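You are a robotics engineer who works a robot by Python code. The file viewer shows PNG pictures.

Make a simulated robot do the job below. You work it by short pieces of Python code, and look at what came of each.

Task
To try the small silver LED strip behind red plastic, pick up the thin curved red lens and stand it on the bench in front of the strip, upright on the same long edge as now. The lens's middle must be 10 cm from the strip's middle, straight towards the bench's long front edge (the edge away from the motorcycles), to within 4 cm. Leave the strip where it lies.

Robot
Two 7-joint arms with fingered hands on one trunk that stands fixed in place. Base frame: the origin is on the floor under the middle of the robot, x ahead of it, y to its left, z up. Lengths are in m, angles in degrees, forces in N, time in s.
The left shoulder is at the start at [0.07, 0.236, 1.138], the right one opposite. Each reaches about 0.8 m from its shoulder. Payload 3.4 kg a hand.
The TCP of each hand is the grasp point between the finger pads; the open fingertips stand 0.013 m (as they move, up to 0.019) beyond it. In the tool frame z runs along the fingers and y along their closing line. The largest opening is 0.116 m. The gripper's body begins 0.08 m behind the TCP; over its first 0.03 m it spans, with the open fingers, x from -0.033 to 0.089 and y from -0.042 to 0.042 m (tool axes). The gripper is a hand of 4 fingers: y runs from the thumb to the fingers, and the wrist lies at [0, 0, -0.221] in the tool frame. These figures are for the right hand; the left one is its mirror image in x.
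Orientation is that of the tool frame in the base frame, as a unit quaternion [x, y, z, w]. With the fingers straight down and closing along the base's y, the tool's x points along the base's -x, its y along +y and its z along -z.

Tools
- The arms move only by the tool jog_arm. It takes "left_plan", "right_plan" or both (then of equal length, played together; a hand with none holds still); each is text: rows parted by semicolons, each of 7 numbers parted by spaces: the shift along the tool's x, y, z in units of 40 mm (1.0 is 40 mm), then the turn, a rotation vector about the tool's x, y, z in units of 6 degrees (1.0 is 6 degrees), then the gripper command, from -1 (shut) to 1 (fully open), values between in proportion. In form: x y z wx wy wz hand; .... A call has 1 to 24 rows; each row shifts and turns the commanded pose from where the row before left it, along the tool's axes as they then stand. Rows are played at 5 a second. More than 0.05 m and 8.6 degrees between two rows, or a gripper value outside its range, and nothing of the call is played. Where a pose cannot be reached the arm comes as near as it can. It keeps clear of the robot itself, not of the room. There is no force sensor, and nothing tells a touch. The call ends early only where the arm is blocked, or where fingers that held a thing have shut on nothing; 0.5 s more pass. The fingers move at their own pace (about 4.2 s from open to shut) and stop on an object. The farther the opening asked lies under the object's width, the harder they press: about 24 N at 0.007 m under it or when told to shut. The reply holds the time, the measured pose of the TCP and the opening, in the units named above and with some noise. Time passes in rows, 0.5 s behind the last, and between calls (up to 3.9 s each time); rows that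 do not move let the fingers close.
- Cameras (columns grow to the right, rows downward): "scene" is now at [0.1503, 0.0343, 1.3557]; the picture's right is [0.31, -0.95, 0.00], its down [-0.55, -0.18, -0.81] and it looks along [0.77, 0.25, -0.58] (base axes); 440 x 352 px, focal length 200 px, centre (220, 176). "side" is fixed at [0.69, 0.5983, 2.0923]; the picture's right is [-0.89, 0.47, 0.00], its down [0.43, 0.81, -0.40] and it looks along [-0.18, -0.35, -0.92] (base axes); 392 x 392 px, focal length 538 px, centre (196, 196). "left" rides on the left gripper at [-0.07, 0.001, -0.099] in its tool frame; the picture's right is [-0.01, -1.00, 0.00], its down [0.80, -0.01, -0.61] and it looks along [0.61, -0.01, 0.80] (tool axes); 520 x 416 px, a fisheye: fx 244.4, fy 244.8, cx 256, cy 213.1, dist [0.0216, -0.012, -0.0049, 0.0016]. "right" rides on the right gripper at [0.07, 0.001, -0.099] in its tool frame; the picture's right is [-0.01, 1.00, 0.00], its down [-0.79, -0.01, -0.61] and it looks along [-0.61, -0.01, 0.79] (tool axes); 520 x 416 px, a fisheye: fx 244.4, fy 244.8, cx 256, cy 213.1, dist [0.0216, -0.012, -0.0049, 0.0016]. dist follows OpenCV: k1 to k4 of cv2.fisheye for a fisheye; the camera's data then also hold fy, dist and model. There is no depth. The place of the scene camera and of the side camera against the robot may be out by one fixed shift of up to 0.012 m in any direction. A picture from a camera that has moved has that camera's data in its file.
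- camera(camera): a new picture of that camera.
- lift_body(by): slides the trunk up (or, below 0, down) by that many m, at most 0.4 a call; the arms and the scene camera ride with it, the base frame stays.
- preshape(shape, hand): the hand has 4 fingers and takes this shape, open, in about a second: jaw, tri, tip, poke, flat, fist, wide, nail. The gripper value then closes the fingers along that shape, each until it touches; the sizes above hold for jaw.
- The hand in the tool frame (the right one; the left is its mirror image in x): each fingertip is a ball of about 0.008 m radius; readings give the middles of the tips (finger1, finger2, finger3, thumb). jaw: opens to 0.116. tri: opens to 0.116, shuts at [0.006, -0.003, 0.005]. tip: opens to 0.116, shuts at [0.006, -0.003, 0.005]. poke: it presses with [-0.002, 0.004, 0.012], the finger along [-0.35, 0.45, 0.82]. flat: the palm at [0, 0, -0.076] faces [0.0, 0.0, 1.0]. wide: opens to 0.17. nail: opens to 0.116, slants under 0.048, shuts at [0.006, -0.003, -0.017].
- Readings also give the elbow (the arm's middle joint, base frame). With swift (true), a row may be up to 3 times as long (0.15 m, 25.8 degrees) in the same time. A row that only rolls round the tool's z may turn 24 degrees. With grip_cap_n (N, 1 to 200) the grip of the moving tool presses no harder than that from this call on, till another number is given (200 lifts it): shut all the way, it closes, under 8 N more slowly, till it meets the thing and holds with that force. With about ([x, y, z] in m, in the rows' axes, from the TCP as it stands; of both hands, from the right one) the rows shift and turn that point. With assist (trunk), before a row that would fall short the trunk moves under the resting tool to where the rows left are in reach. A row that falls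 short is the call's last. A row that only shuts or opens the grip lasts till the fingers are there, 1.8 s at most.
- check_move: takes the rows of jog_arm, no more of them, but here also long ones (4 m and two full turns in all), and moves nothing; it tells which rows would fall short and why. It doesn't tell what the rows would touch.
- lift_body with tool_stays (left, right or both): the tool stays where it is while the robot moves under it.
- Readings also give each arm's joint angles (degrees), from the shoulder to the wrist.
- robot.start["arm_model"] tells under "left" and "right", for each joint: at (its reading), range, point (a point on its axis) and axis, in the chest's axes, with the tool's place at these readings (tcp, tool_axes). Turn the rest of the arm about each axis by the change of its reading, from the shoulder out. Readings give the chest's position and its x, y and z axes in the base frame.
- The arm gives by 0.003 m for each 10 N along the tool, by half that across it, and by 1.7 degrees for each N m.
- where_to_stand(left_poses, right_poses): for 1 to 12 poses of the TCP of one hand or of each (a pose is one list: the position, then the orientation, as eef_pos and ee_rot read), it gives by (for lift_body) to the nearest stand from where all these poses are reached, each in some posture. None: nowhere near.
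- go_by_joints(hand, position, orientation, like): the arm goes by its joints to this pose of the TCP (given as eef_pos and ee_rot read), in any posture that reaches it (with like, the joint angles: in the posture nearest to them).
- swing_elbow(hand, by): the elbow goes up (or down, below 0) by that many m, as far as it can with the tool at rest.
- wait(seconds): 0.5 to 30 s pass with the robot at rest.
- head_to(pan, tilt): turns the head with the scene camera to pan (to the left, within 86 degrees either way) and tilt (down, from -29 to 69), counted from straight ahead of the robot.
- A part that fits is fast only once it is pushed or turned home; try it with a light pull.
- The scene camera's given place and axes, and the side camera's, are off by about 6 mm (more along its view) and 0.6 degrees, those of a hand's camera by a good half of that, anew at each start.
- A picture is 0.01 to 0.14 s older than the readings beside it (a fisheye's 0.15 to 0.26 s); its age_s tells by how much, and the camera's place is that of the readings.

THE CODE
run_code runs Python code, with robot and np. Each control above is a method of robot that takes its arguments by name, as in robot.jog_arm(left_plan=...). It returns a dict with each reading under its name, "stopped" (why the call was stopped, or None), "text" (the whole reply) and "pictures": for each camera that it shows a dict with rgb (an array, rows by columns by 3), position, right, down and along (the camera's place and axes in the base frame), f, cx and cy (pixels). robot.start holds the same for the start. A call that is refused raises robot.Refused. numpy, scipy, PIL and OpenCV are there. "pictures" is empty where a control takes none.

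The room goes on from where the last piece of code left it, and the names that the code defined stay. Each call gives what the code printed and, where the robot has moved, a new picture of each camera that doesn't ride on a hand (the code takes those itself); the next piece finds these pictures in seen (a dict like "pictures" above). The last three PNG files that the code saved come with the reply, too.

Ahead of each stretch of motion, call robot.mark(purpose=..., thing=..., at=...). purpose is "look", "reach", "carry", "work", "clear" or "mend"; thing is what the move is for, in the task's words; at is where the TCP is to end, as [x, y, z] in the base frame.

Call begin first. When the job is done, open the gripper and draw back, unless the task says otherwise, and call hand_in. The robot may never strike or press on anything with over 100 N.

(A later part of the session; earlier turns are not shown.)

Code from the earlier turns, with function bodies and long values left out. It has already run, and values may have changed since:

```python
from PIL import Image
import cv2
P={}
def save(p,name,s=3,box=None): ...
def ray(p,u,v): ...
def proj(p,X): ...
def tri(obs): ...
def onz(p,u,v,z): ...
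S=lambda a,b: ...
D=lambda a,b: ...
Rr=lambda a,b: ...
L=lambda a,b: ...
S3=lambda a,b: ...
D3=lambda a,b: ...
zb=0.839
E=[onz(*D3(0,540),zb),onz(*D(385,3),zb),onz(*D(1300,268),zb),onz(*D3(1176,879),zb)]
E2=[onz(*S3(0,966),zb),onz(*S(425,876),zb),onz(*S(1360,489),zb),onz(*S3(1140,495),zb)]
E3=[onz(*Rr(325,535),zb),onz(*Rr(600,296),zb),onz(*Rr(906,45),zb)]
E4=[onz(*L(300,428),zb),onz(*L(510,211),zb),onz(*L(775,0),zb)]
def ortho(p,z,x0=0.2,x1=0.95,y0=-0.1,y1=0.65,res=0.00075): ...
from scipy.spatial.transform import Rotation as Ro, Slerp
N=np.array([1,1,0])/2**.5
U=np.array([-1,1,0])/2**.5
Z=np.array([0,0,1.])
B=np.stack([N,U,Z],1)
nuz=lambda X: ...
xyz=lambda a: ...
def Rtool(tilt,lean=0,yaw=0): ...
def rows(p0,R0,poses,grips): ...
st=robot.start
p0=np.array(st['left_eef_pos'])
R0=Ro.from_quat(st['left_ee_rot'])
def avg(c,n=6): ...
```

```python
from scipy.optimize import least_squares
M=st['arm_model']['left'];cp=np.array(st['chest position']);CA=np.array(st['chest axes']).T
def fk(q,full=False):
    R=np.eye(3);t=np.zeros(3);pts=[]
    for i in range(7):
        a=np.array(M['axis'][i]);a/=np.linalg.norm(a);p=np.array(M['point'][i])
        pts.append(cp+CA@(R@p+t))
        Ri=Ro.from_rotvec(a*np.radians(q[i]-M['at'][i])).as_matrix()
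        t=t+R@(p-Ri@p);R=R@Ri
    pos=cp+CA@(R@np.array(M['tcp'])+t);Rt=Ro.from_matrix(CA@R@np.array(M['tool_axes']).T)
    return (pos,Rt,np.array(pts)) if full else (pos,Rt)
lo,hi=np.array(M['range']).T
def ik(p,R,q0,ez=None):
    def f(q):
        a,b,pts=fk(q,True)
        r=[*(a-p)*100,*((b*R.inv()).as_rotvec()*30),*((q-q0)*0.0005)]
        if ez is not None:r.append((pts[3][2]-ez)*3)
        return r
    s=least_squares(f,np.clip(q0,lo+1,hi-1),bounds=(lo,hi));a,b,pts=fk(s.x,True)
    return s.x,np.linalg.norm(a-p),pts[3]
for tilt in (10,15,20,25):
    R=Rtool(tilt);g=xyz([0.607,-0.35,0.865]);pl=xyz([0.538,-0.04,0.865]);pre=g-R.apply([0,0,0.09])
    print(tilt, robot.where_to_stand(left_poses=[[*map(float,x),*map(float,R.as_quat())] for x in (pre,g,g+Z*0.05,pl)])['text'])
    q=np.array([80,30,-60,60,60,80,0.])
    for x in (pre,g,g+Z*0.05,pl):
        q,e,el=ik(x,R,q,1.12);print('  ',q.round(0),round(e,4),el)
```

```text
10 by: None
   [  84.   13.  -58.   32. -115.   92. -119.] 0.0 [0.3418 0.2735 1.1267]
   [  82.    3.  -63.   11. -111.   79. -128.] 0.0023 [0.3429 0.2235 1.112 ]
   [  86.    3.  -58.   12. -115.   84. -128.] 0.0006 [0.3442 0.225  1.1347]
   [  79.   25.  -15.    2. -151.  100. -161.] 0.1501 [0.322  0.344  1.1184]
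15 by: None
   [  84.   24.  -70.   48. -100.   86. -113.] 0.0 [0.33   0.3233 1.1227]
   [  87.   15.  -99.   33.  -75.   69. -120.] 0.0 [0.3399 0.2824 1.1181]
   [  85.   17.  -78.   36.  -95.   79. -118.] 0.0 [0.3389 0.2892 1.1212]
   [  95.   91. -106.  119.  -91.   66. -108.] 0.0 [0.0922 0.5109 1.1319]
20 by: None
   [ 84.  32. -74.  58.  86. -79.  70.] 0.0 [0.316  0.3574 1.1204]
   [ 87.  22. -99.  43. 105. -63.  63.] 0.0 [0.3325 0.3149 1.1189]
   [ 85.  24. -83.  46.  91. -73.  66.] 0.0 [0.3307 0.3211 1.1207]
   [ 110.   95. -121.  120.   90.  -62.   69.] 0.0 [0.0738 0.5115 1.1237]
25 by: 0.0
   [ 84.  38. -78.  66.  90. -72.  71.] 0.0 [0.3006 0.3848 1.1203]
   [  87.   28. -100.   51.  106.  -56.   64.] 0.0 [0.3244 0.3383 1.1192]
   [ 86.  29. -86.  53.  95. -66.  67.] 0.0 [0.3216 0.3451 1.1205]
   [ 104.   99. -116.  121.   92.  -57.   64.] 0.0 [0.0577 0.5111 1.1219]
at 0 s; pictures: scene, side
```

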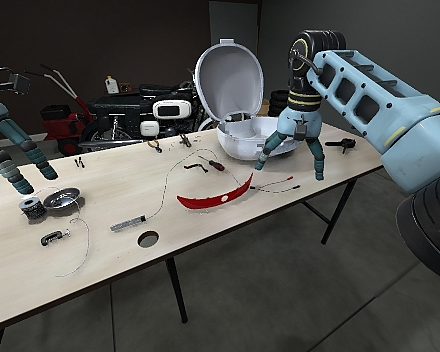

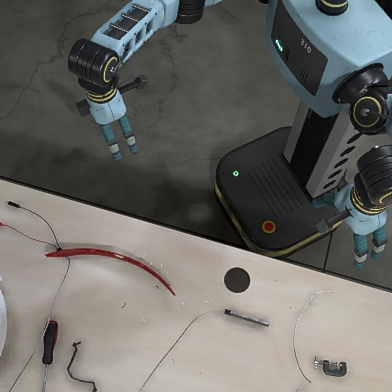

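```python
for tilt in (15,18,20,22,25):
    R=Rtool(tilt);g=xyz([0.607,-0.35,0.865]);pl=xyz([0.538,-0.04,0.865]);pre=g-R.apply([0,0,0.09])
    print(tilt,[robot.where_to_stand(left_poses=[[*map(float,x),*map(float,R.as_quat())]])['text'] for x in (pre,g,g+Z*0.05,pl)])
# bundle adjust cameras
S8=lambda a,b:('scene',30+a/8,190+b/8);D8=lambda a,b:('side',215+a/8,260+b/8);L6=lambda a,b:('left',120+a/6,b/6);R6=lambda a,b:('right',290+a/6,110+b/6)
s_=lambda a,b:('scene',100+a/8,150+b/8);d_=lambda a,b:('side',30+a/5,210+b/5)
FF={'hole':[S8(946,394),D8(178,160),('right',465.5,63)],
'spot1':[S8(708,540),D8(485,163),L6(923,283)],
'spot2':[S8(787,499),D8(391,150),L6(987,208)],
'spot3':[S8(547,481),D8(604,379),L6(660,271)],
'kink':[S8(323,264),D8(767,979),L6(87,168)],
'wireend':[S8(203,691),D8(960,270),L6(577,634)],
'stripblack':[S8(906,227),D8(100,414),('right',482.5,102)],
'tipL':[s_(617,372),d_(724,428),R6(1015,243)],
'tipR':[s_(1221,182),d_(78,227),R6(167,865)],
'w1':[s_(852,488),d_(606,266),R6(630,168)],
'w2':[s_(808,512),d_(657,277),R6(687,106)][1:],
'plug':[('scene',888/3,561/3),('side',42/3,613/3),('right',224,245)]}
def adj(p,v):
    q=dict(p);r=Ro.from_rotvec(v[3:]);q['position']=p['position']+v[:3]
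    for k in ('right','down','along'):q[k]=r.apply(p[k])
    return q
cams=['scene','side','left','right'];sg={'scene':(0.007,0.5),'side':(0.007,0.5),'left':(0.0025,0.3),'right':(0.0025,0.3)}
X0=np.array([tri([(P[c],u,v) for c,u,v in o])[0] for o in FF.values()])
def f(x):
    C={c:adj(P[c],x[6*i:6*i+6]) for i,c in enumerate(cams)};X=x[24:].reshape(-1,3);r=[]
    for i,c in enumerate(cams): r+=[*x[6*i:6*i+3]/sg[c][0],*np.degrees(x[6*i+3:6*i+6])/sg[c][1]]
    for Xi,o in zip(X,FF.values()):
        for c,u,v in o:r+=[*(proj(C[c],Xi)[0]-[u,v])/0.5]
    r+=[*(X[1:4,2]-X[0,2])/0.0005,*(X[9:11,2]-X[0,2]-0.001)/0.001]
    return r
s=least_squares(f,np.r_[np.zeros(24),X0.ravel()],loss='soft_l1')
print(s.cost,s.x[:24].reshape(4,6))
ADJ={c:s.x[6*i:6*i+6] for i,c in enumerate(cams)};C={c:adj(P[c],ADJ[c]) for c in cams}
for k,X in zip(FF,s.x[24:].reshape(-1,3)):print(k,X,nuz(X))
```

```text
15 ['by: 0.0', 'by: None', 'by: None', 'by: 0.0']
18 ['by: 0.0', 'by: None', 'by: None', 'by: 0.0']
20 ['by: 0.0', 'by: None', 'by: None', 'by: 0.0']
22 ['by: 0.0', 'by: -0.1', 'by: 0.0', 'by: 0.0']
25 ['by: 0.0', 'by: 0.0', 'by: 0.0', 'by: 0.0']
8.453279259048745 [[-0.0008 -0.0059 -0.0011  0.0002 -0.0015 -0.009 ]
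 [ 0.0005 -0.0031 -0.     -0.0007  0.0012 -0.0025]
 [ 0.      0.0004  0.0004 -0.0006  0.0004  0.0028]
 [-0.      0.0005 -0.0002  0.0006  0.0024  0.0006]]
hole [0.4514 0.3539 0.8423] [ 0.5695 -0.069   0.8423]
spot1 [0.3716 0.3979 0.8423] [0.5441 0.0185 0.8423]
spot2 [0.3941 0.3815 0.8423] [ 0.5484 -0.0089  0.8423]
spot3 [0.3742 0.4689 0.8423] [0.5961 0.067  0.8423]
kink [0.4245 0.63   0.8495] [0.7456 0.1453 0.8495]
wireend [0.2731 0.4919 0.8658] [0.5409 0.1547 0.8658]
stripblack [0.5105 0.4106 0.8524] [ 0.6513 -0.0706  0.8524]
tipL [0.6029 0.3303 0.8954] [ 0.6599 -0.1928  0.8954]
tipR [0.8258 0.1061 0.8953] [ 0.659  -0.5089  0.8953]
w1 [0.6146 0.2242 0.844 ] [ 0.5931 -0.276   0.844 ]
w2 [0.5947 0.2391 0.8434] [ 0.5896 -0.2514  0.8434]
plug [ 0.8512 -0.0743  0.8445] [ 0.5493 -0.6544  0.8445]
at 0 s; pictures: scene, side
```

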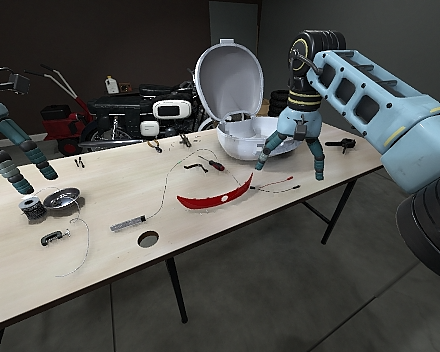

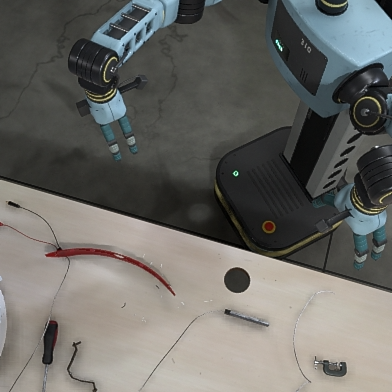

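```python
zb=0.8423
def cc(o):return (C[o[0]],o[1],o[2])
def curve3d(A,Bv):
    # for each point of A find the closest ray of polyline Bv
    pb=np.array([[b[1],b[2]] for b in Bv]);t=np.linspace(0,len(pb)-1,300)
    uv=np.stack([np.interp(t,range(len(pb)),pb[:,i]) for i in (0,1)],1);out=[]
    for a in A:
        rs=[tri([cc(a),(C[Bv[0][0]],u,v)]) for u,v in uv];i=np.argmin([r[1].sum() for r in rs]);out.append([*nuz(rs[i][0]),rs[i][1].sum()])
    return np.array(out)
wD=[D8(*p) for p in [(960,270),(890,252),(825,262),(780,300),(735,360),(690,430),(650,520),(632,620),(635,720)]]
wS=[S8(*p) for p in [(203,691),(270,690),(350,655),(420,590),(455,515),(470,420),(468,320),(440,255),(385,228)]]
print('wire');print(curve3d(wD,wS))
print('strip ends',nuz(tri([cc(S8(645,312)),cc(D8(433,521))])[0]),nuz(tri([cc(S8(922,223)),cc(D8(79,410))])[0]))
print('strip side',nuz(onz(*cc(D8(433,521)),0.852)),nuz(onz(*cc(D8(79,410)),0.852)))
print('bottom scene');print(np.array([nuz(onz(*cc(s_(*p)),zb)) for p in [(715,469),(760,474),(850,465),(940,444),(1010,420),(1080,390),(1140,355),(1175,325)]]))
print('bottom right');print(np.array([nuz(onz(*cc(R6(*p)),zb)) for p in [(820,168),(780,170),(700,195),(600,245),(450,342),(350,423),(250,530),(180,632),(165,680)]]))
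print('hole',nuz(tri([cc(s_(997,388)),cc(d_(445,231))])[0]))
print('edge',[nuz(onz(*cc(o),zb)) for o in (S8(398,798),S8(1120,500),D8(510,2),D8(1120,178),L6(705,718),L6(1260,245))])
save(P['side'],'side.png',10,(42,235,182,302));save(P['scene'],'scene.png',15,(170,165,262,218))
```

```text
wire
[[0.5411 0.155  0.8657 0.0002]
 [0.5395 0.1359 0.8577 0.    ]
 [0.5467 0.1191 0.8532 0.    ]
 [0.56   0.1098 0.848  0.0001]
 [0.5798 0.1017 0.8437 0.0001]
 [0.6048 0.0929 0.8488 0.    ]
 [0.6363 0.0858 0.8632 0.0001]
 [0.664  0.0877 0.8595 0.    ]
 [0.6936 0.0921 0.8784 0.    ]]
strip ends [0.6526 0.0283 0.8533] [ 0.6518 -0.0767  0.8522]
strip side [0.6523 0.0284 0.852 ] [ 0.6517 -0.0764  0.852 ]
bottom scene
[[ 0.6351 -0.2258  0.8423]
 [ 0.623  -0.2425  0.8423]
 [ 0.6098 -0.2806  0.8423]
 [ 0.6033 -0.3226  0.8423]
 [ 0.6026 -0.3587  0.8423]
 [ 0.6055 -0.3982  0.8423]
 [ 0.614  -0.4373  0.8423]
 [ 0.6254 -0.4652  0.8423]]
bottom right
[[ 0.6373 -0.2214  0.8423]
 [ 0.6284 -0.234   0.8423]
 [ 0.6172 -0.2609  0.8423]
 [ 0.6089 -0.2955  0.8423]
 [ 0.6031 -0.3488  0.8423]
 [ 0.6042 -0.3868  0.8423]
 [ 0.6133 -0.4309  0.8423]
 [ 0.6291 -0.4697  0.8423]
 [ 0.6414 -0.4849  0.8423]]
hole [ 0.6032 -0.3517  0.8645]
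edge [array([0.4945, 0.1101, 0.8423]), array([ 0.4937, -0.1149,  0.8423]), array([0.4938, 0.0138, 0.8423]), array([0.4931, 0.1989, 0.8423]), array([0.4948, 0.1528, 0.8423]), array([ 0.4926, -0.0605,  0.8423])]
at 0 s; pictures: side.png, scene.png
```

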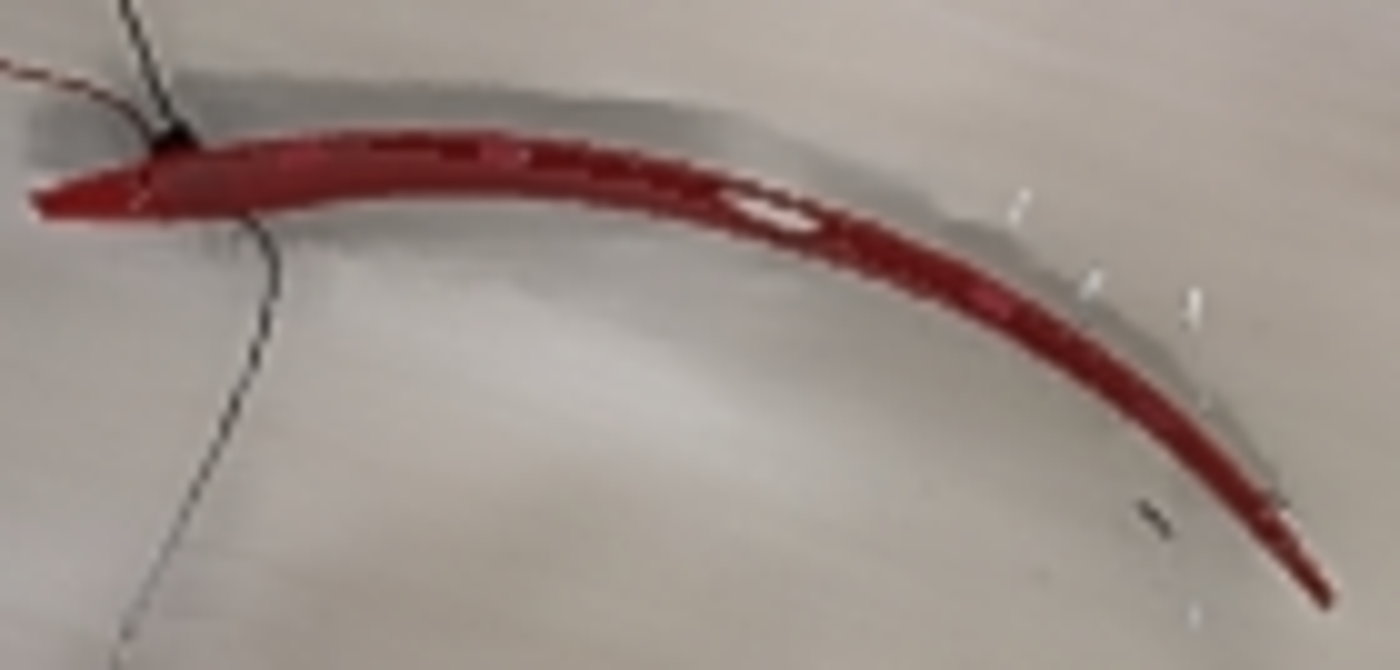

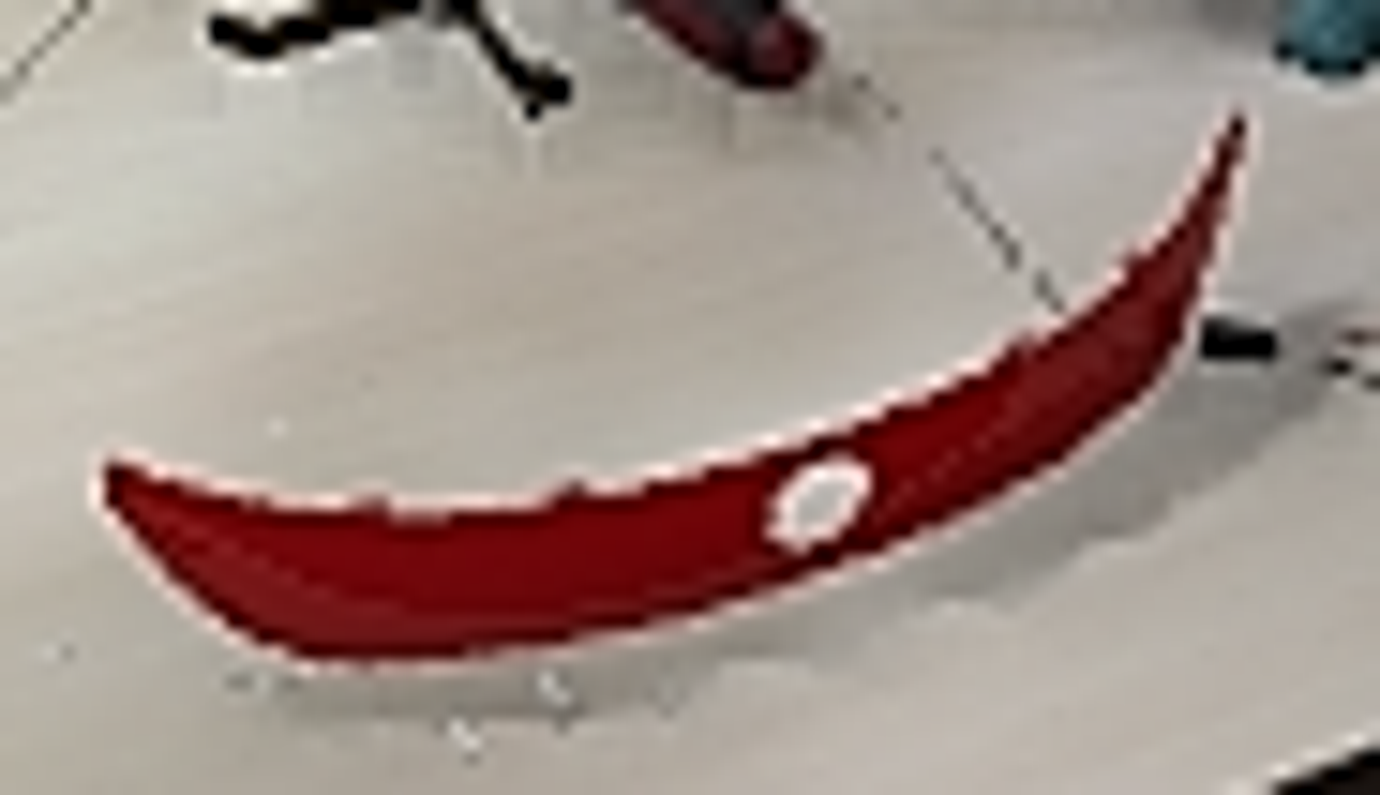

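```python
tilt=20;Rg=Rtool(tilt);g=xyz([0.604,-0.3495,0.870]);pre=g-Rg.apply([0,0,0.085])
q0=np.array(M['at']);q1,e,el=ik(pre,Rg,np.array([84,32,-74,58,-94,79,-110.]),1.13);print(q1,e,el)
ps=[]
for t in np.linspace(0,1,15)[1:]:
    a,b,pts=fk(q0+(q1-q0)*t,True);ps.append((a,b));print(a,b.apply([0,0,1]),pts[3])
print(robot.check_move(left_plan=rows(p0,R0,ps+[(g,Rg)],[0]*15))['text'])
sl=Slerp([0,1],Ro.concatenate([R0,Rg]))
ps=[(p0+(pre-p0)*t,sl(t)) for t in np.linspace(0,1,15)[1:]]
print(robot.check_move(left_plan=rows(p0,R0,ps+[(g,Rg)],[0]*15))['text'])
```

```text
[  86.9417   32.3482  -79.8129   58.643   -90.0237   77.0752 -109.7198] 7.422141679721677e-08 [0.3155 0.3595 1.1298]
[0.3113 0.4381 1.1559] [ 0.0649 -0.1073 -0.9921] [0.0229 0.4861 1.2443]
[0.3359 0.4488 1.1356] [ 0.1166 -0.2029 -0.9722] [0.036  0.4979 1.2175]
[0.3628 0.454  1.1129] [ 0.1554 -0.2851 -0.9458] [0.053 0.506 1.192]
[0.3916 0.453  1.0888] [ 0.1816 -0.3533 -0.9177] [0.0735 0.5101 1.1686]
[0.4219 0.4455 1.0643] [ 0.196  -0.4076 -0.8919] [0.0969 0.5103 1.1479]
[0.4528 0.4314 1.0404] [ 0.2003 -0.4478 -0.8714] [0.1225 0.5066 1.1305]
[0.4835 0.4113 1.0181] [ 0.1969 -0.4737 -0.8584] [0.1496 0.4991 1.1169]
[0.5133 0.3861 0.998 ] [ 0.1886 -0.4851 -0.8539] [0.1774 0.4879 1.1073]
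[0.5415 0.357  0.9807] [ 0.1788 -0.4815 -0.858 ] [0.2051 0.4733 1.1018]
[0.5676 0.3254 0.9666] [ 0.1712 -0.4625 -0.8699] [0.2319 0.4556 1.1004]
[0.5916 0.2928 0.9561] [ 0.17   -0.4282 -0.8876] [0.2569 0.4349 1.1028]
[0.6136 0.2605 0.9495] [ 0.1791 -0.3789 -0.9079] [0.2796 0.4118 1.1089]
[0.6341 0.2295 0.9472] [ 0.2021 -0.3161 -0.927 ] [0.2993 0.3865 1.118 ]
[0.6537 0.2005 0.9499] [ 0.2418 -0.2418 -0.9397] [0.3155 0.3595 1.1298]
every row is in reach
left fingertips at the last pose, as now bent (base frame): [[0.733, 0.211, 0.874], [0.708, 0.237, 0.861], [0.615, 0.143, 0.861], [0.64, 0.118, 0.874]]
left hand would fall short: row 14, 15 (row 14: joint 1, 2 at its end (1 is at the shoulder); short by 0.025 m and 2.0 degrees; another posture of the arm reaches the last pose; with assist the robot looks for a place from which the rows are in reach)
left fingertips at the last pose, as now bent (base frame): [[0.733, 0.212, 0.873], [0.708, 0.237, 0.86], [0.615, 0.143, 0.86], [0.64, 0.118, 0.873]]
at 0 s; pictures: scene, side
```

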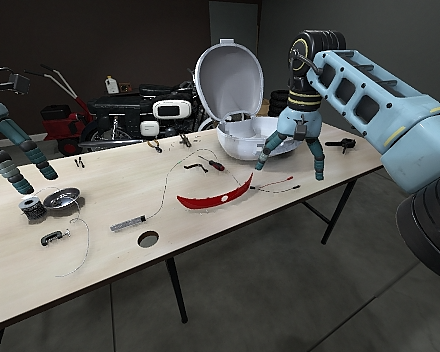

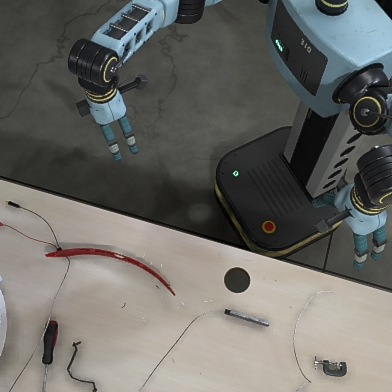

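```python
ts=np.linspace(0,1,19)[1:];ts=0.5*ts+0.5*(3*ts**2-2*ts**3)
off=p0-fk(q0)[0]
ps=[(fk(q0+(q1-q0)*t)[0]+off*(1-t),fk(q0+(q1-q0)*t)[1]) for t in ts]
pl=xyz([0.535,-0.033,0.870])
ck=robot.check_move(left_plan=rows(p0,R0,ps+[(g,Rg),(g+Z*0.05,Rg),(pl+Z*0.05,Rg),(pl,Rg),(pl+Z*0.12,Rg)],[0]*23))['text'];print(ck)
def show(r):
    print(r['stopped'],r['time'],'nuz',nuz(r['left_eef_pos']),'rot err',np.degrees((Ro.from_quat(r['left_ee_rot'])*Rg.inv()).as_rotvec())@B,r['left_opening'],r['left_joint angles'],r['left_elbow'],r['left_fingertips'],r['chest position'])
if ck.startswith('every row'):
    robot.mark(purpose='reach',thing='thin curved red lens',at=[float(v) for v in g])
    r=robot.jog_arm(left_plan=rows(p0,R0,ps,[-0.15]*18));show(r)
    H1=avg('left',3);save(H1,'left.png',2)
```

```text
every row is in reach
left fingertips at the last pose, as now bent (base frame): [[0.461, 0.386, 0.993], [0.435, 0.411, 0.98], [0.342, 0.318, 0.98], [0.367, 0.293, 0.993]]
None 5.0 nuz [ 0.6029 -0.3195  0.9498] rot err [-0.0289  0.1528 -0.1861] 0.0486 [71.5, 27.0, -47.6, 61.2, -114.7, 90.6, -111.5] [0.3126, 0.3418, 1.0735] [[-0.0193, 0.0327, 0.0048], [0.0196, 0.0329, 0.0052], [0.0194, -0.0329, 0.0038], [-0.0194, -0.0317, 0.0046]] [0.0042, -0.0002, 1.137]
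at 5 s; pictures: scene, side, left.png
```

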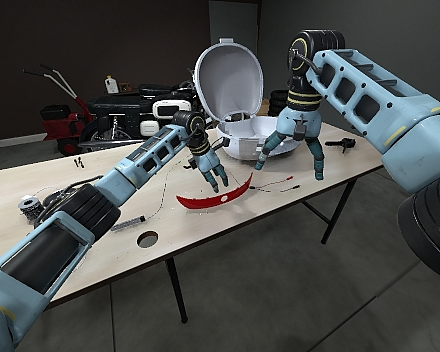

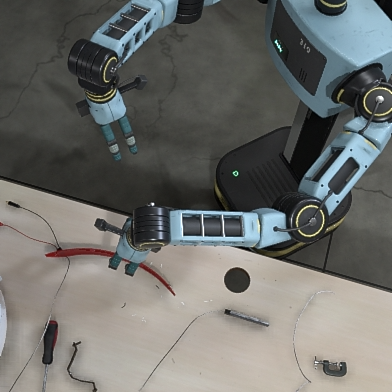

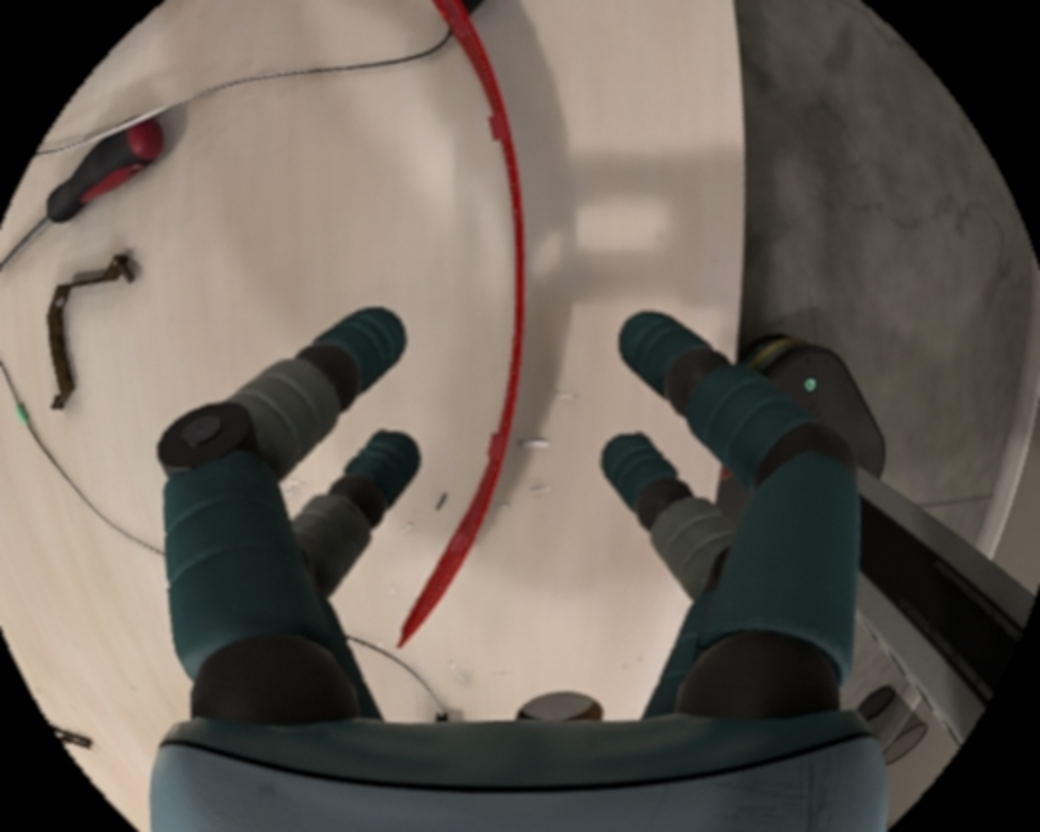

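```python
H=adj(H1,ADJ['left'])
for nm,(a,b,z) in {'tab1':(496,128,0.886),'tab2':(496,446,0.886),'mid':(520,287,0.875),'tip':(400,646,0.8954)}.items():print(nm,nuz(onz(H,a/2,b/2,z)),nuz(onz(H1,a/2,b/2,z)))
for o in ([(H,248,64),cc(R6(337,572)),(C['scene'],170+1020/15,165+346/15)],[(H,248,223),cc(R6(688,310)),(C['scene'],170+572/15,165+490/15)],[(H,200,323),cc(R6(1015,243)),cc(s_(617,372))],[(H,268,221.5),cc(R6(630,168)),cc(d_(606,266))],[(H,270,244),cc(R6(687,106)),cc(d_(657,277))]):
    X,e=tri(o);print(nuz(X),e)
Rm=Ro.from_quat(r['left_ee_rot']);tips=np.array(r['left_eef_pos'])+Rm.apply(r['left_fingertips'])
print(proj(H,tips)*2,proj(H1,tips)*2,nuz(H1['position']))
save(H1,'left.png',4,(150,0,360,340))
```

```text
tab1 [ 0.6088 -0.4095  0.886 ] [ 0.6084 -0.4097  0.886 ]
tab2 [ 0.6083 -0.2866  0.886 ] [ 0.6082 -0.287   0.886 ]
mid [ 0.5992 -0.3486  0.875 ] [ 0.599  -0.3488  0.875 ]
tip [ 0.6547 -0.1875  0.8954] [ 0.6549 -0.1881  0.8954]
[ 0.6088 -0.4105  0.8873] [0.0013 0.0011 0.0002]
[ 0.6083 -0.2898  0.8901] [0.0017 0.0022 0.0007]
[ 0.6534 -0.1937  0.9006] [0.0011 0.0019 0.0015]
[ 0.5912 -0.2758  0.8475] [0.0018 0.0009 0.0013]
[ 0.5886 -0.2511  0.8454] [0.0017 0.0008 0.0014]
[[378.5461 332.2495]
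 [397.1313 452.3049]
 [623.4541 457.1093]
 [640.3811 334.9451]] [[377.3782 333.8666]
 [396.5961 453.8319]
 [623.2946 458.1224]
 [639.8448 335.8072]] [ 0.6032 -0.3524  1.0693]
at 5 s; pictures: left.png
```

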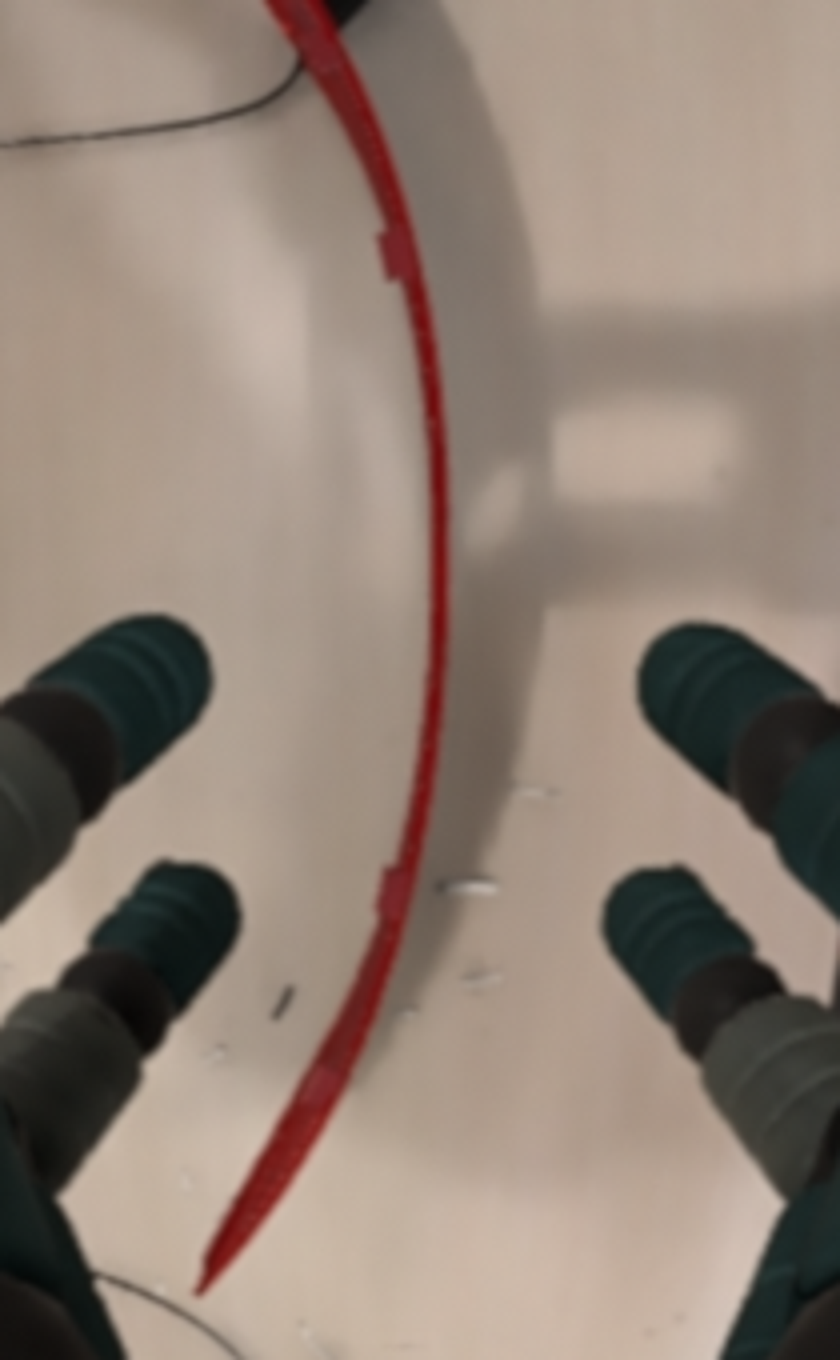

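```python
def cur(n=6):
    rs=[robot.camera(camera='left') for _ in range(n)]
    if 'left_eef_pos' not in rs[0]: rs=[r]
    return np.mean([x['left_eef_pos'] for x in rs],0),Ro.from_quat([x['left_ee_rot'] for x in rs]).mean()
pc,Rc=cur();print(nuz(pc),np.degrees((Rc*Rg.inv()).as_rotvec())@B)
g=xyz([0.600,-0.348,0.872])
ts=np.linspace(0,1,8)[1:];ts=3*ts**2-2*ts**3
ps=[(pc+(g-pc)*t,Rg) for t in ts]+[(g,Rg)]*2
plan=rows(pc,Rg,ps,[-0.15,-0.2,-0.27,-0.35,-0.42,-0.5,-0.57,-1,-1])
ck=robot.check_move(left_plan=plan)['text'];print(ck)
if ck.startswith('every row'):
    robot.mark(purpose='reach',thing='thin curved red lens',at=[float(v) for v in g])
    r=robot.jog_arm(left_plan=plan,grip_cap_n=14);show(r);print(r['text'])
    H2=avg('left',3);save(H2,'left.png',2)
    G2=avg('right',3);save(G2,'right.png',6,(290,110,480,270))
    S2=avg('scene',3);save(S2,'scene.png',12,(170,150,262,218))
```

```text
[ 0.6029 -0.3195  0.9498] [-0.0289  0.1528 -0.1861]
every row is in reach
left fingertips at the last pose, as now bent (base frame): [[0.707, 0.187, 0.875], [0.682, 0.212, 0.862], [0.636, 0.165, 0.862], [0.661, 0.141, 0.875]]
None 8.7 nuz [ 0.5991 -0.3494  0.873 ] rot err [-0.0289  0.1528 -0.1861] 0.0 [68.0, 20.9, -51.3, 50.9, -117.0, 80.2, -115.1] [0.3205, 0.3137, 1.054] [[-0.0194, 0.0063, 0.0042], [0.0193, 0.0066, 0.0037], [0.0191, -0.0056, 0.0044], [-0.0184, -0.0052, 0.0043]] [0.0043, -0.0004, 1.137]
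time: 8.7
left_eef_pos: [0.6707, 0.1766, 0.873]
left_ee_rot: [0.378, 0.909, -0.068, 0.16]
left_opening: 0.0
left_shape: jaw
left_fingertips: [[-0.0194, 0.0063, 0.0042], [0.0193, 0.0066, 0.0037], [0.0191, -0.0056, 0.0044], [-0.0184, -0.0052, 0.0043]]
left_joint angles: [68.0, 20.9, -51.3, 50.9, -117.0, 80.2, -115.1]
left_elbow: [0.3205, 0.3137, 1.054]
right_eef_pos: [0.5699, -0.0063, 1.0994]
right_ee_rot: [-0.001, 1.0, -0.001, 0.0]
right_opening: 0.1159
right_shape: jaw
right_fingertips: [[0.0191, 0.0657, 0.0051], [-0.0191, 0.0662, 0.0048], [-0.0188, -0.066, 0.0055], [0.0193, -0.0662, 0.0057]]
right_joint angles: [108.2, -11.5, -79.9, 23.0, -88.8, 108.8, 126.3]
right_elbow: [0.3189, -0.1526, 1.2228]
left joints allow a turn about the tool's z of: [50.0, -300.0]
trunk travel left (down, up): [-0.644, 0.296]
chest position: [0.0043, -0.0004, 1.137]
chest axes: [[1.0, 0.0, -0.0037], [0.0, 1.0, -0.0009], [0.0037, 0.0009, 1.0]]
head pan, tilt: [18.2, 35.4]
at 9 s; pictures: scene, side, left.png, right.png, scene.png
```

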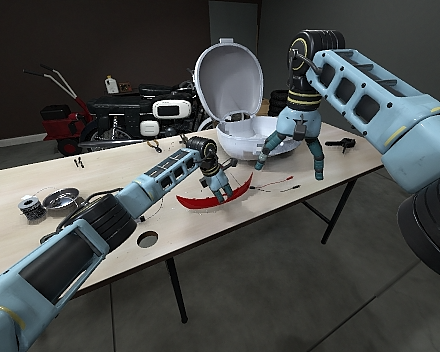

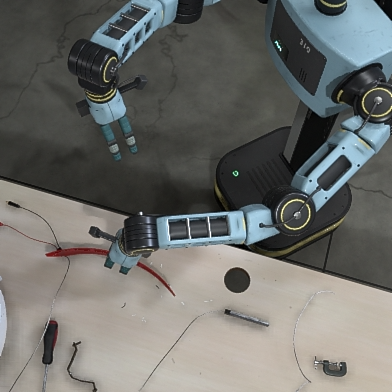

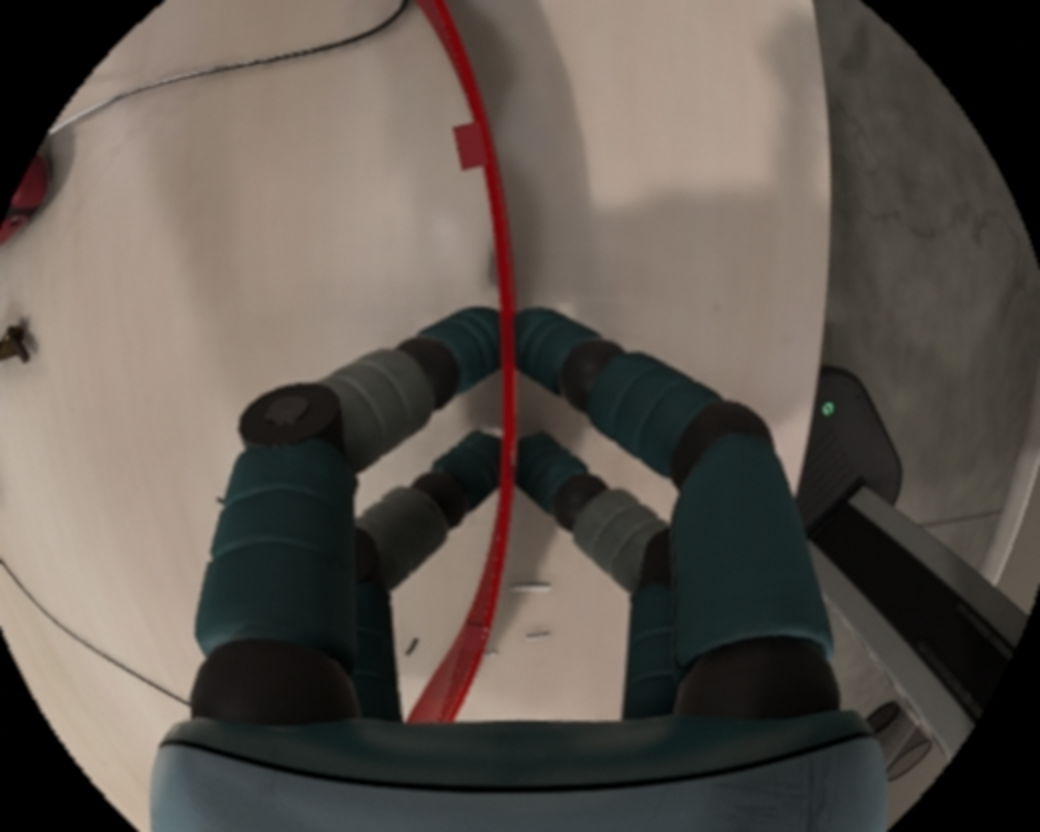

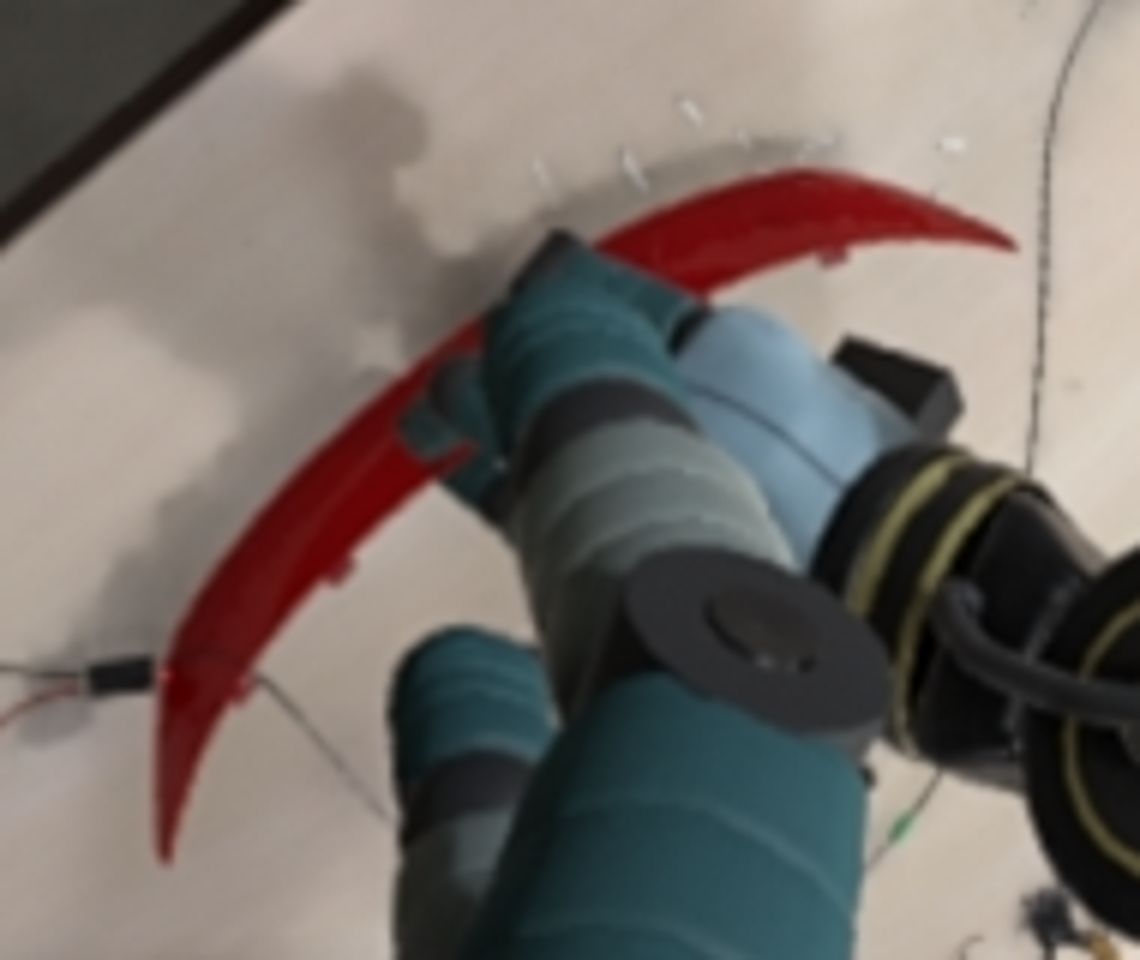

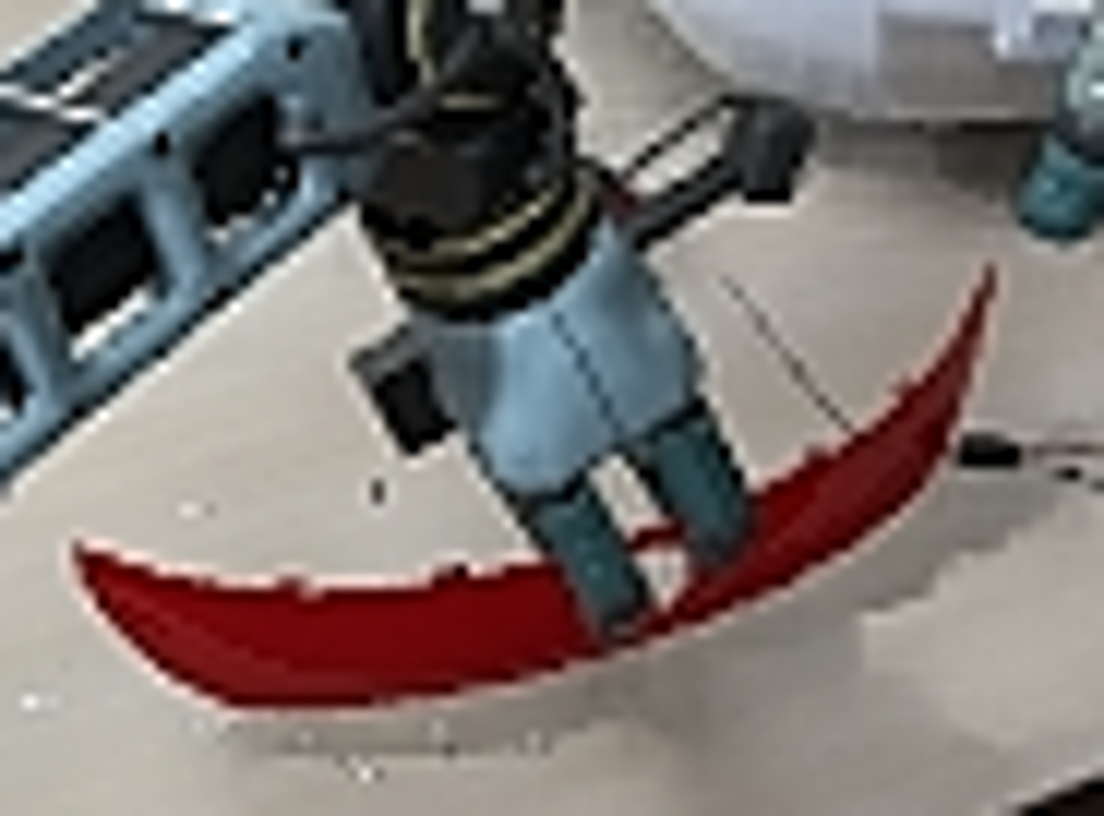

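```python
pg=np.array(r['left_eef_pos']);a=nuz(pg);zg=a[2]
b=np.array([0.535,-0.033,zg+0.02])
ctrl=np.array([a,a+[0,0,0.05],a+[0,0,0.075],[b[0],b[1]-0.06,zg+0.07],b+[0,0,0.035],b])
from math import comb
tt=np.linspace(0,1,400);cv=sum(comb(5,i)*((1-tt)**(5-i)*tt**i)[:,None]*ctrl[i] for i in range(6))
sl_=np.r_[0,np.cumsum(np.linalg.norm(np.diff(cv,axis=0),axis=1))]
ts=np.linspace(0,1,21)[1:];ts=(3*ts**2-2*ts**3)*sl_[-1]
pts=np.stack([np.interp(ts,sl_,cv[:,i]) for i in range(3)],1);print(pts)
plan=rows(pg,Rg,[(xyz(p),Rg) for p in pts],[-1]*20)
ck=robot.check_move(left_plan=plan)['text'];print(ck)
if ck.startswith('every row'):
    robot.mark(purpose='carry',thing='thin curved red lens',at=[float(v) for v in xyz([b[0],b[1],zg])])
    r=robot.jog_arm(left_plan=plan);show(r)
    H3=avg('left',3);save(H3,'left.png',2)
    D3_=avg('side',3);save(D3_,'side.png',5,(150,200,392,360))
    S3_=avg('scene',3);save(S3_,'scene.png',7,(40,170,220,300))
```

```text
[[ 0.5991 -0.3494  0.8757]
 [ 0.5991 -0.3492  0.8834]
 [ 0.5986 -0.3472  0.8953]
 [ 0.5966 -0.339   0.9087]
 [ 0.5928 -0.3231  0.919 ]
 [ 0.588  -0.3027  0.9258]
 [ 0.5826 -0.2794  0.9304]
 [ 0.5768 -0.2541  0.9333]
 [ 0.5709 -0.2277  0.9349]
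 [ 0.5651 -0.2006  0.9354]
 [ 0.5593 -0.1736  0.935 ]
 [ 0.5539 -0.147   0.9337]
 [ 0.5489 -0.1215  0.9315]
 [ 0.5445 -0.0978  0.9283]
 [ 0.5408 -0.0764  0.9241]
 [ 0.5379 -0.0581  0.9186]
 [ 0.536  -0.0438  0.9116]
 [ 0.5351 -0.0355  0.9029]
 [ 0.535  -0.0332  0.8957]
 [ 0.535  -0.033   0.893 ]]
every row is in reach
left fingertips at the last pose, as now bent (base frame): [[0.42, 0.347, 0.896], [0.394, 0.372, 0.883], [0.385, 0.363, 0.883], [0.41, 0.338, 0.896]]
None 13.1 nuz [ 0.5351 -0.0317  0.8943] rot err [-0.0289  0.1528 -0.1861] 0.0 [23.1, 104.7, -36.6, 123.3, -77.0, 53.4, -113.9] [0.0713, 0.5056, 1.1924] [[-0.0194, 0.0063, 0.0042], [0.0193, 0.0066, 0.0037], [0.0194, -0.0068, 0.0041], [-0.0184, -0.0052, 0.0043]] [0.0029, 0.0018, 1.1375]
at 13 s; pictures: scene, side, left.png, side.png, scene.png
```

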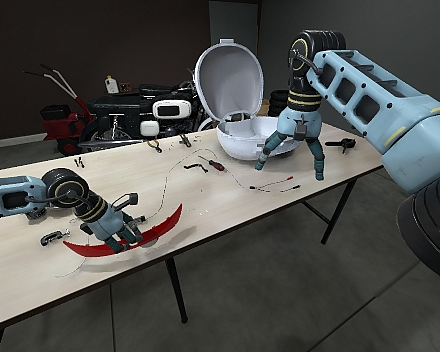

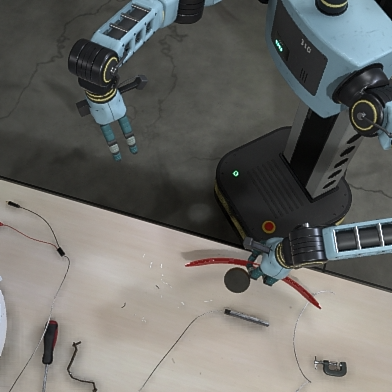

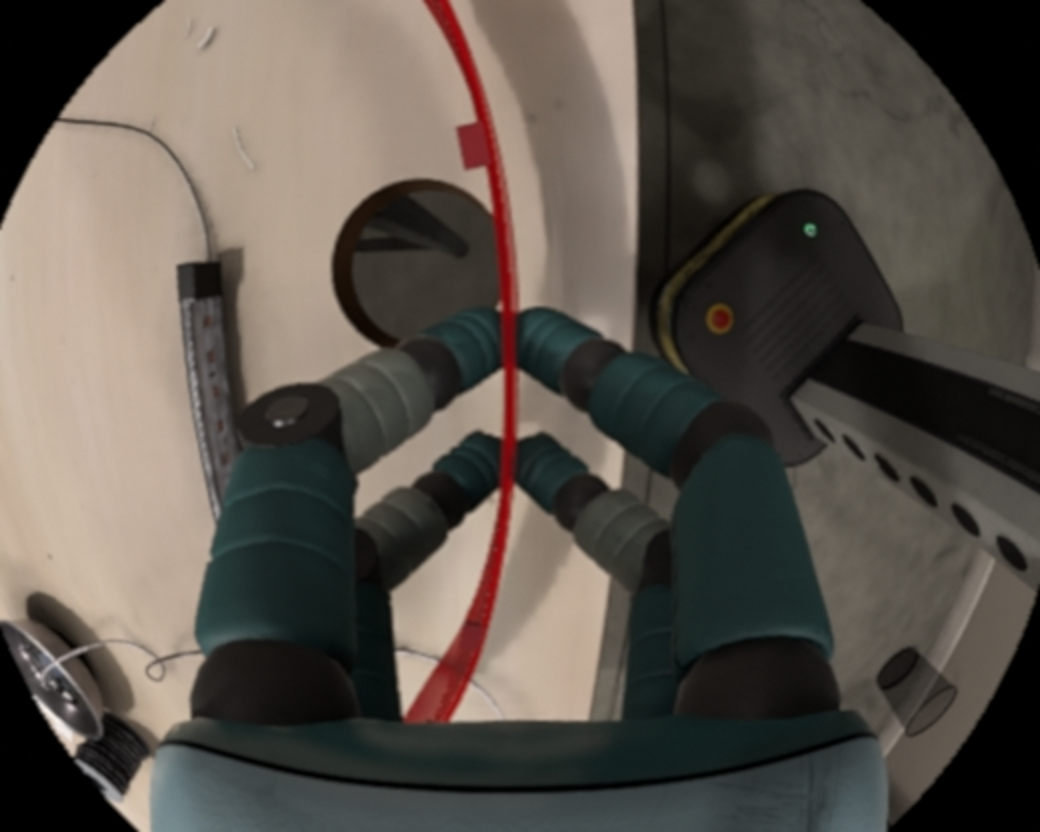

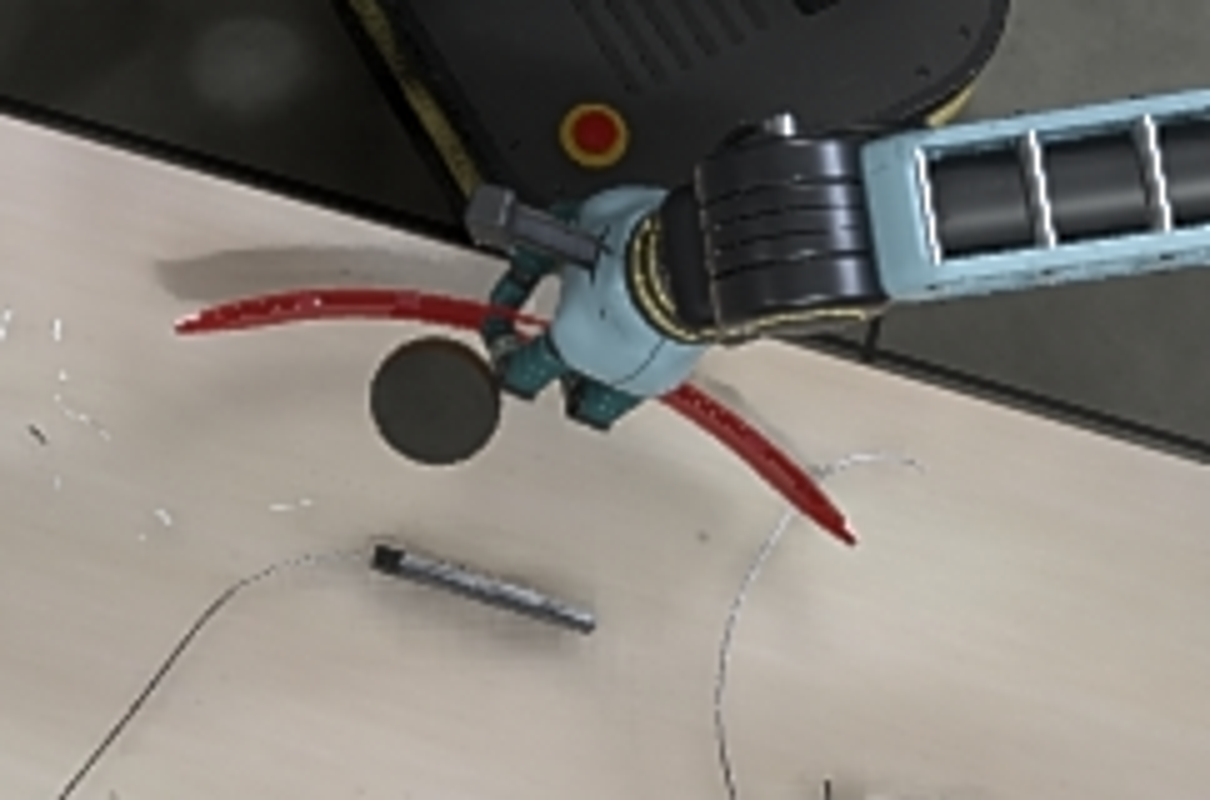

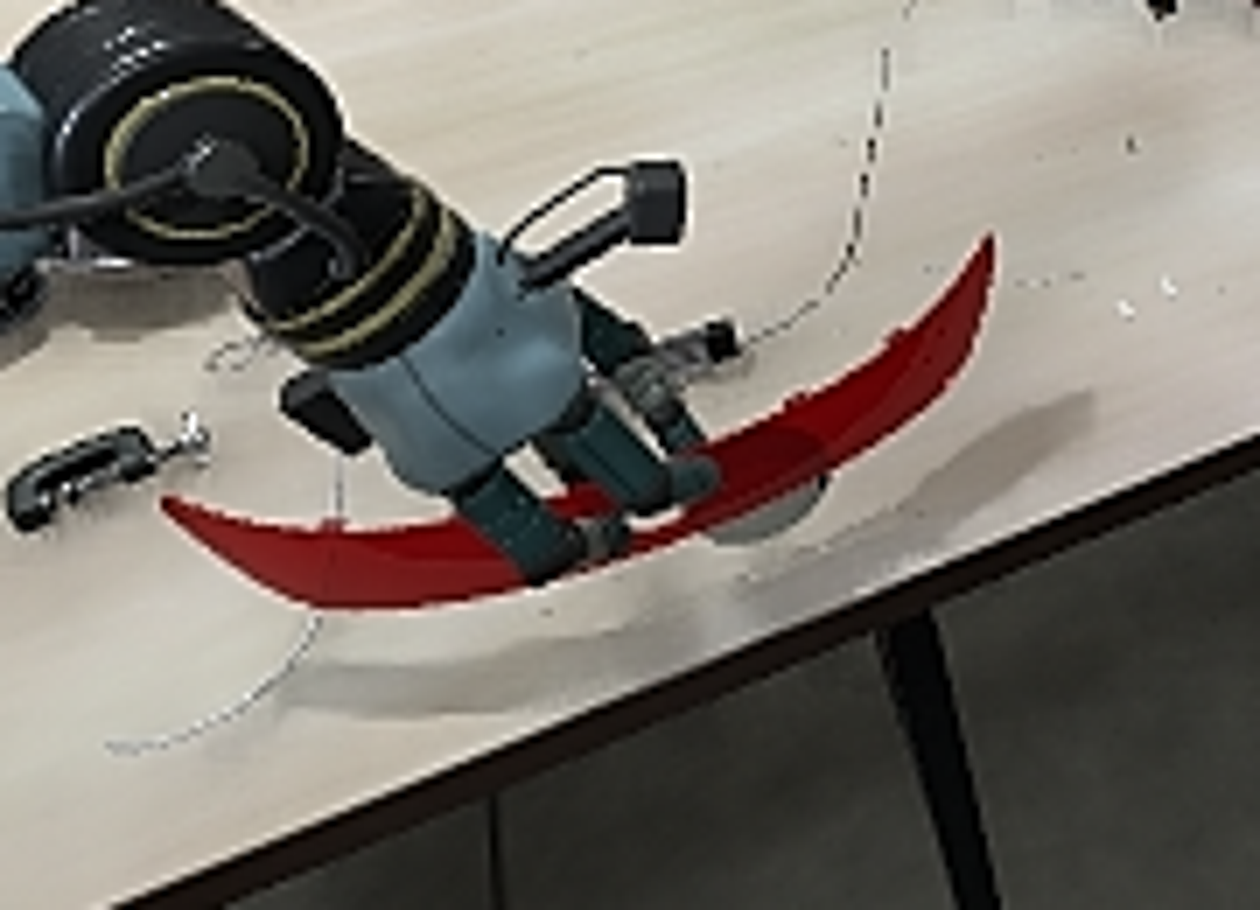

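```python
Sa=adj(S3_,ADJ['scene']);Da=adj(D3_,ADJ['side'])
T=[tri([(Sa,40+a/7,170+b_/7),(Da,150+c/5,200+d/5)]) for a,b_,c,d in [(163,501,855,543),(992,234,176,329)]]
for X,e in T:print(nuz(X),e)
pc=np.array(r['left_eef_pos']);pl=xyz([0.534,-0.035,zg-0.0003])
if abs(T[0][0][2]-T[1][0][2])<0.006:
    ts=np.linspace(0,1,7)[1:];ts=1-(1-ts)**2
    robot.mark(purpose='carry',thing='thin curved red lens',at=[float(v) for v in pl])
    r=robot.jog_arm(left_plan=rows(pc,Rg,[(pc+(pl-pc)*t,Rg) for t in ts],[-1]*6));show(r)
    H4=avg('left',3);save(H4,'left.png',2)
    D4=avg('side',3);save(D4,'side.png',5,(150,200,392,360))
    S4=avg('scene',3);save(S4,'scene.png',7,(40,170,220,300))
```

```text
[0.5975 0.1237 0.9166] [0.0008 0.0008]
[ 0.5933 -0.1907  0.9172] [0.0014 0.0014]
None 15.0 nuz [ 0.534  -0.0354  0.8727] rot err [-0.0792  0.0313 -0.0126] 0.0 [20.8, 101.8, -37.2, 122.7, -81.3, 51.8, -112.3] [0.0764, 0.5081, 1.1818] [[-0.0194, 0.0063, 0.0042], [0.0193, 0.0066, 0.0037], [0.0194, -0.0068, 0.0041], [-0.0184, -0.0052, 0.0043]] [0.0027, 0.0017, 1.1375]
at 15 s; pictures: scene, side, left.png, side.png, scene.png
```

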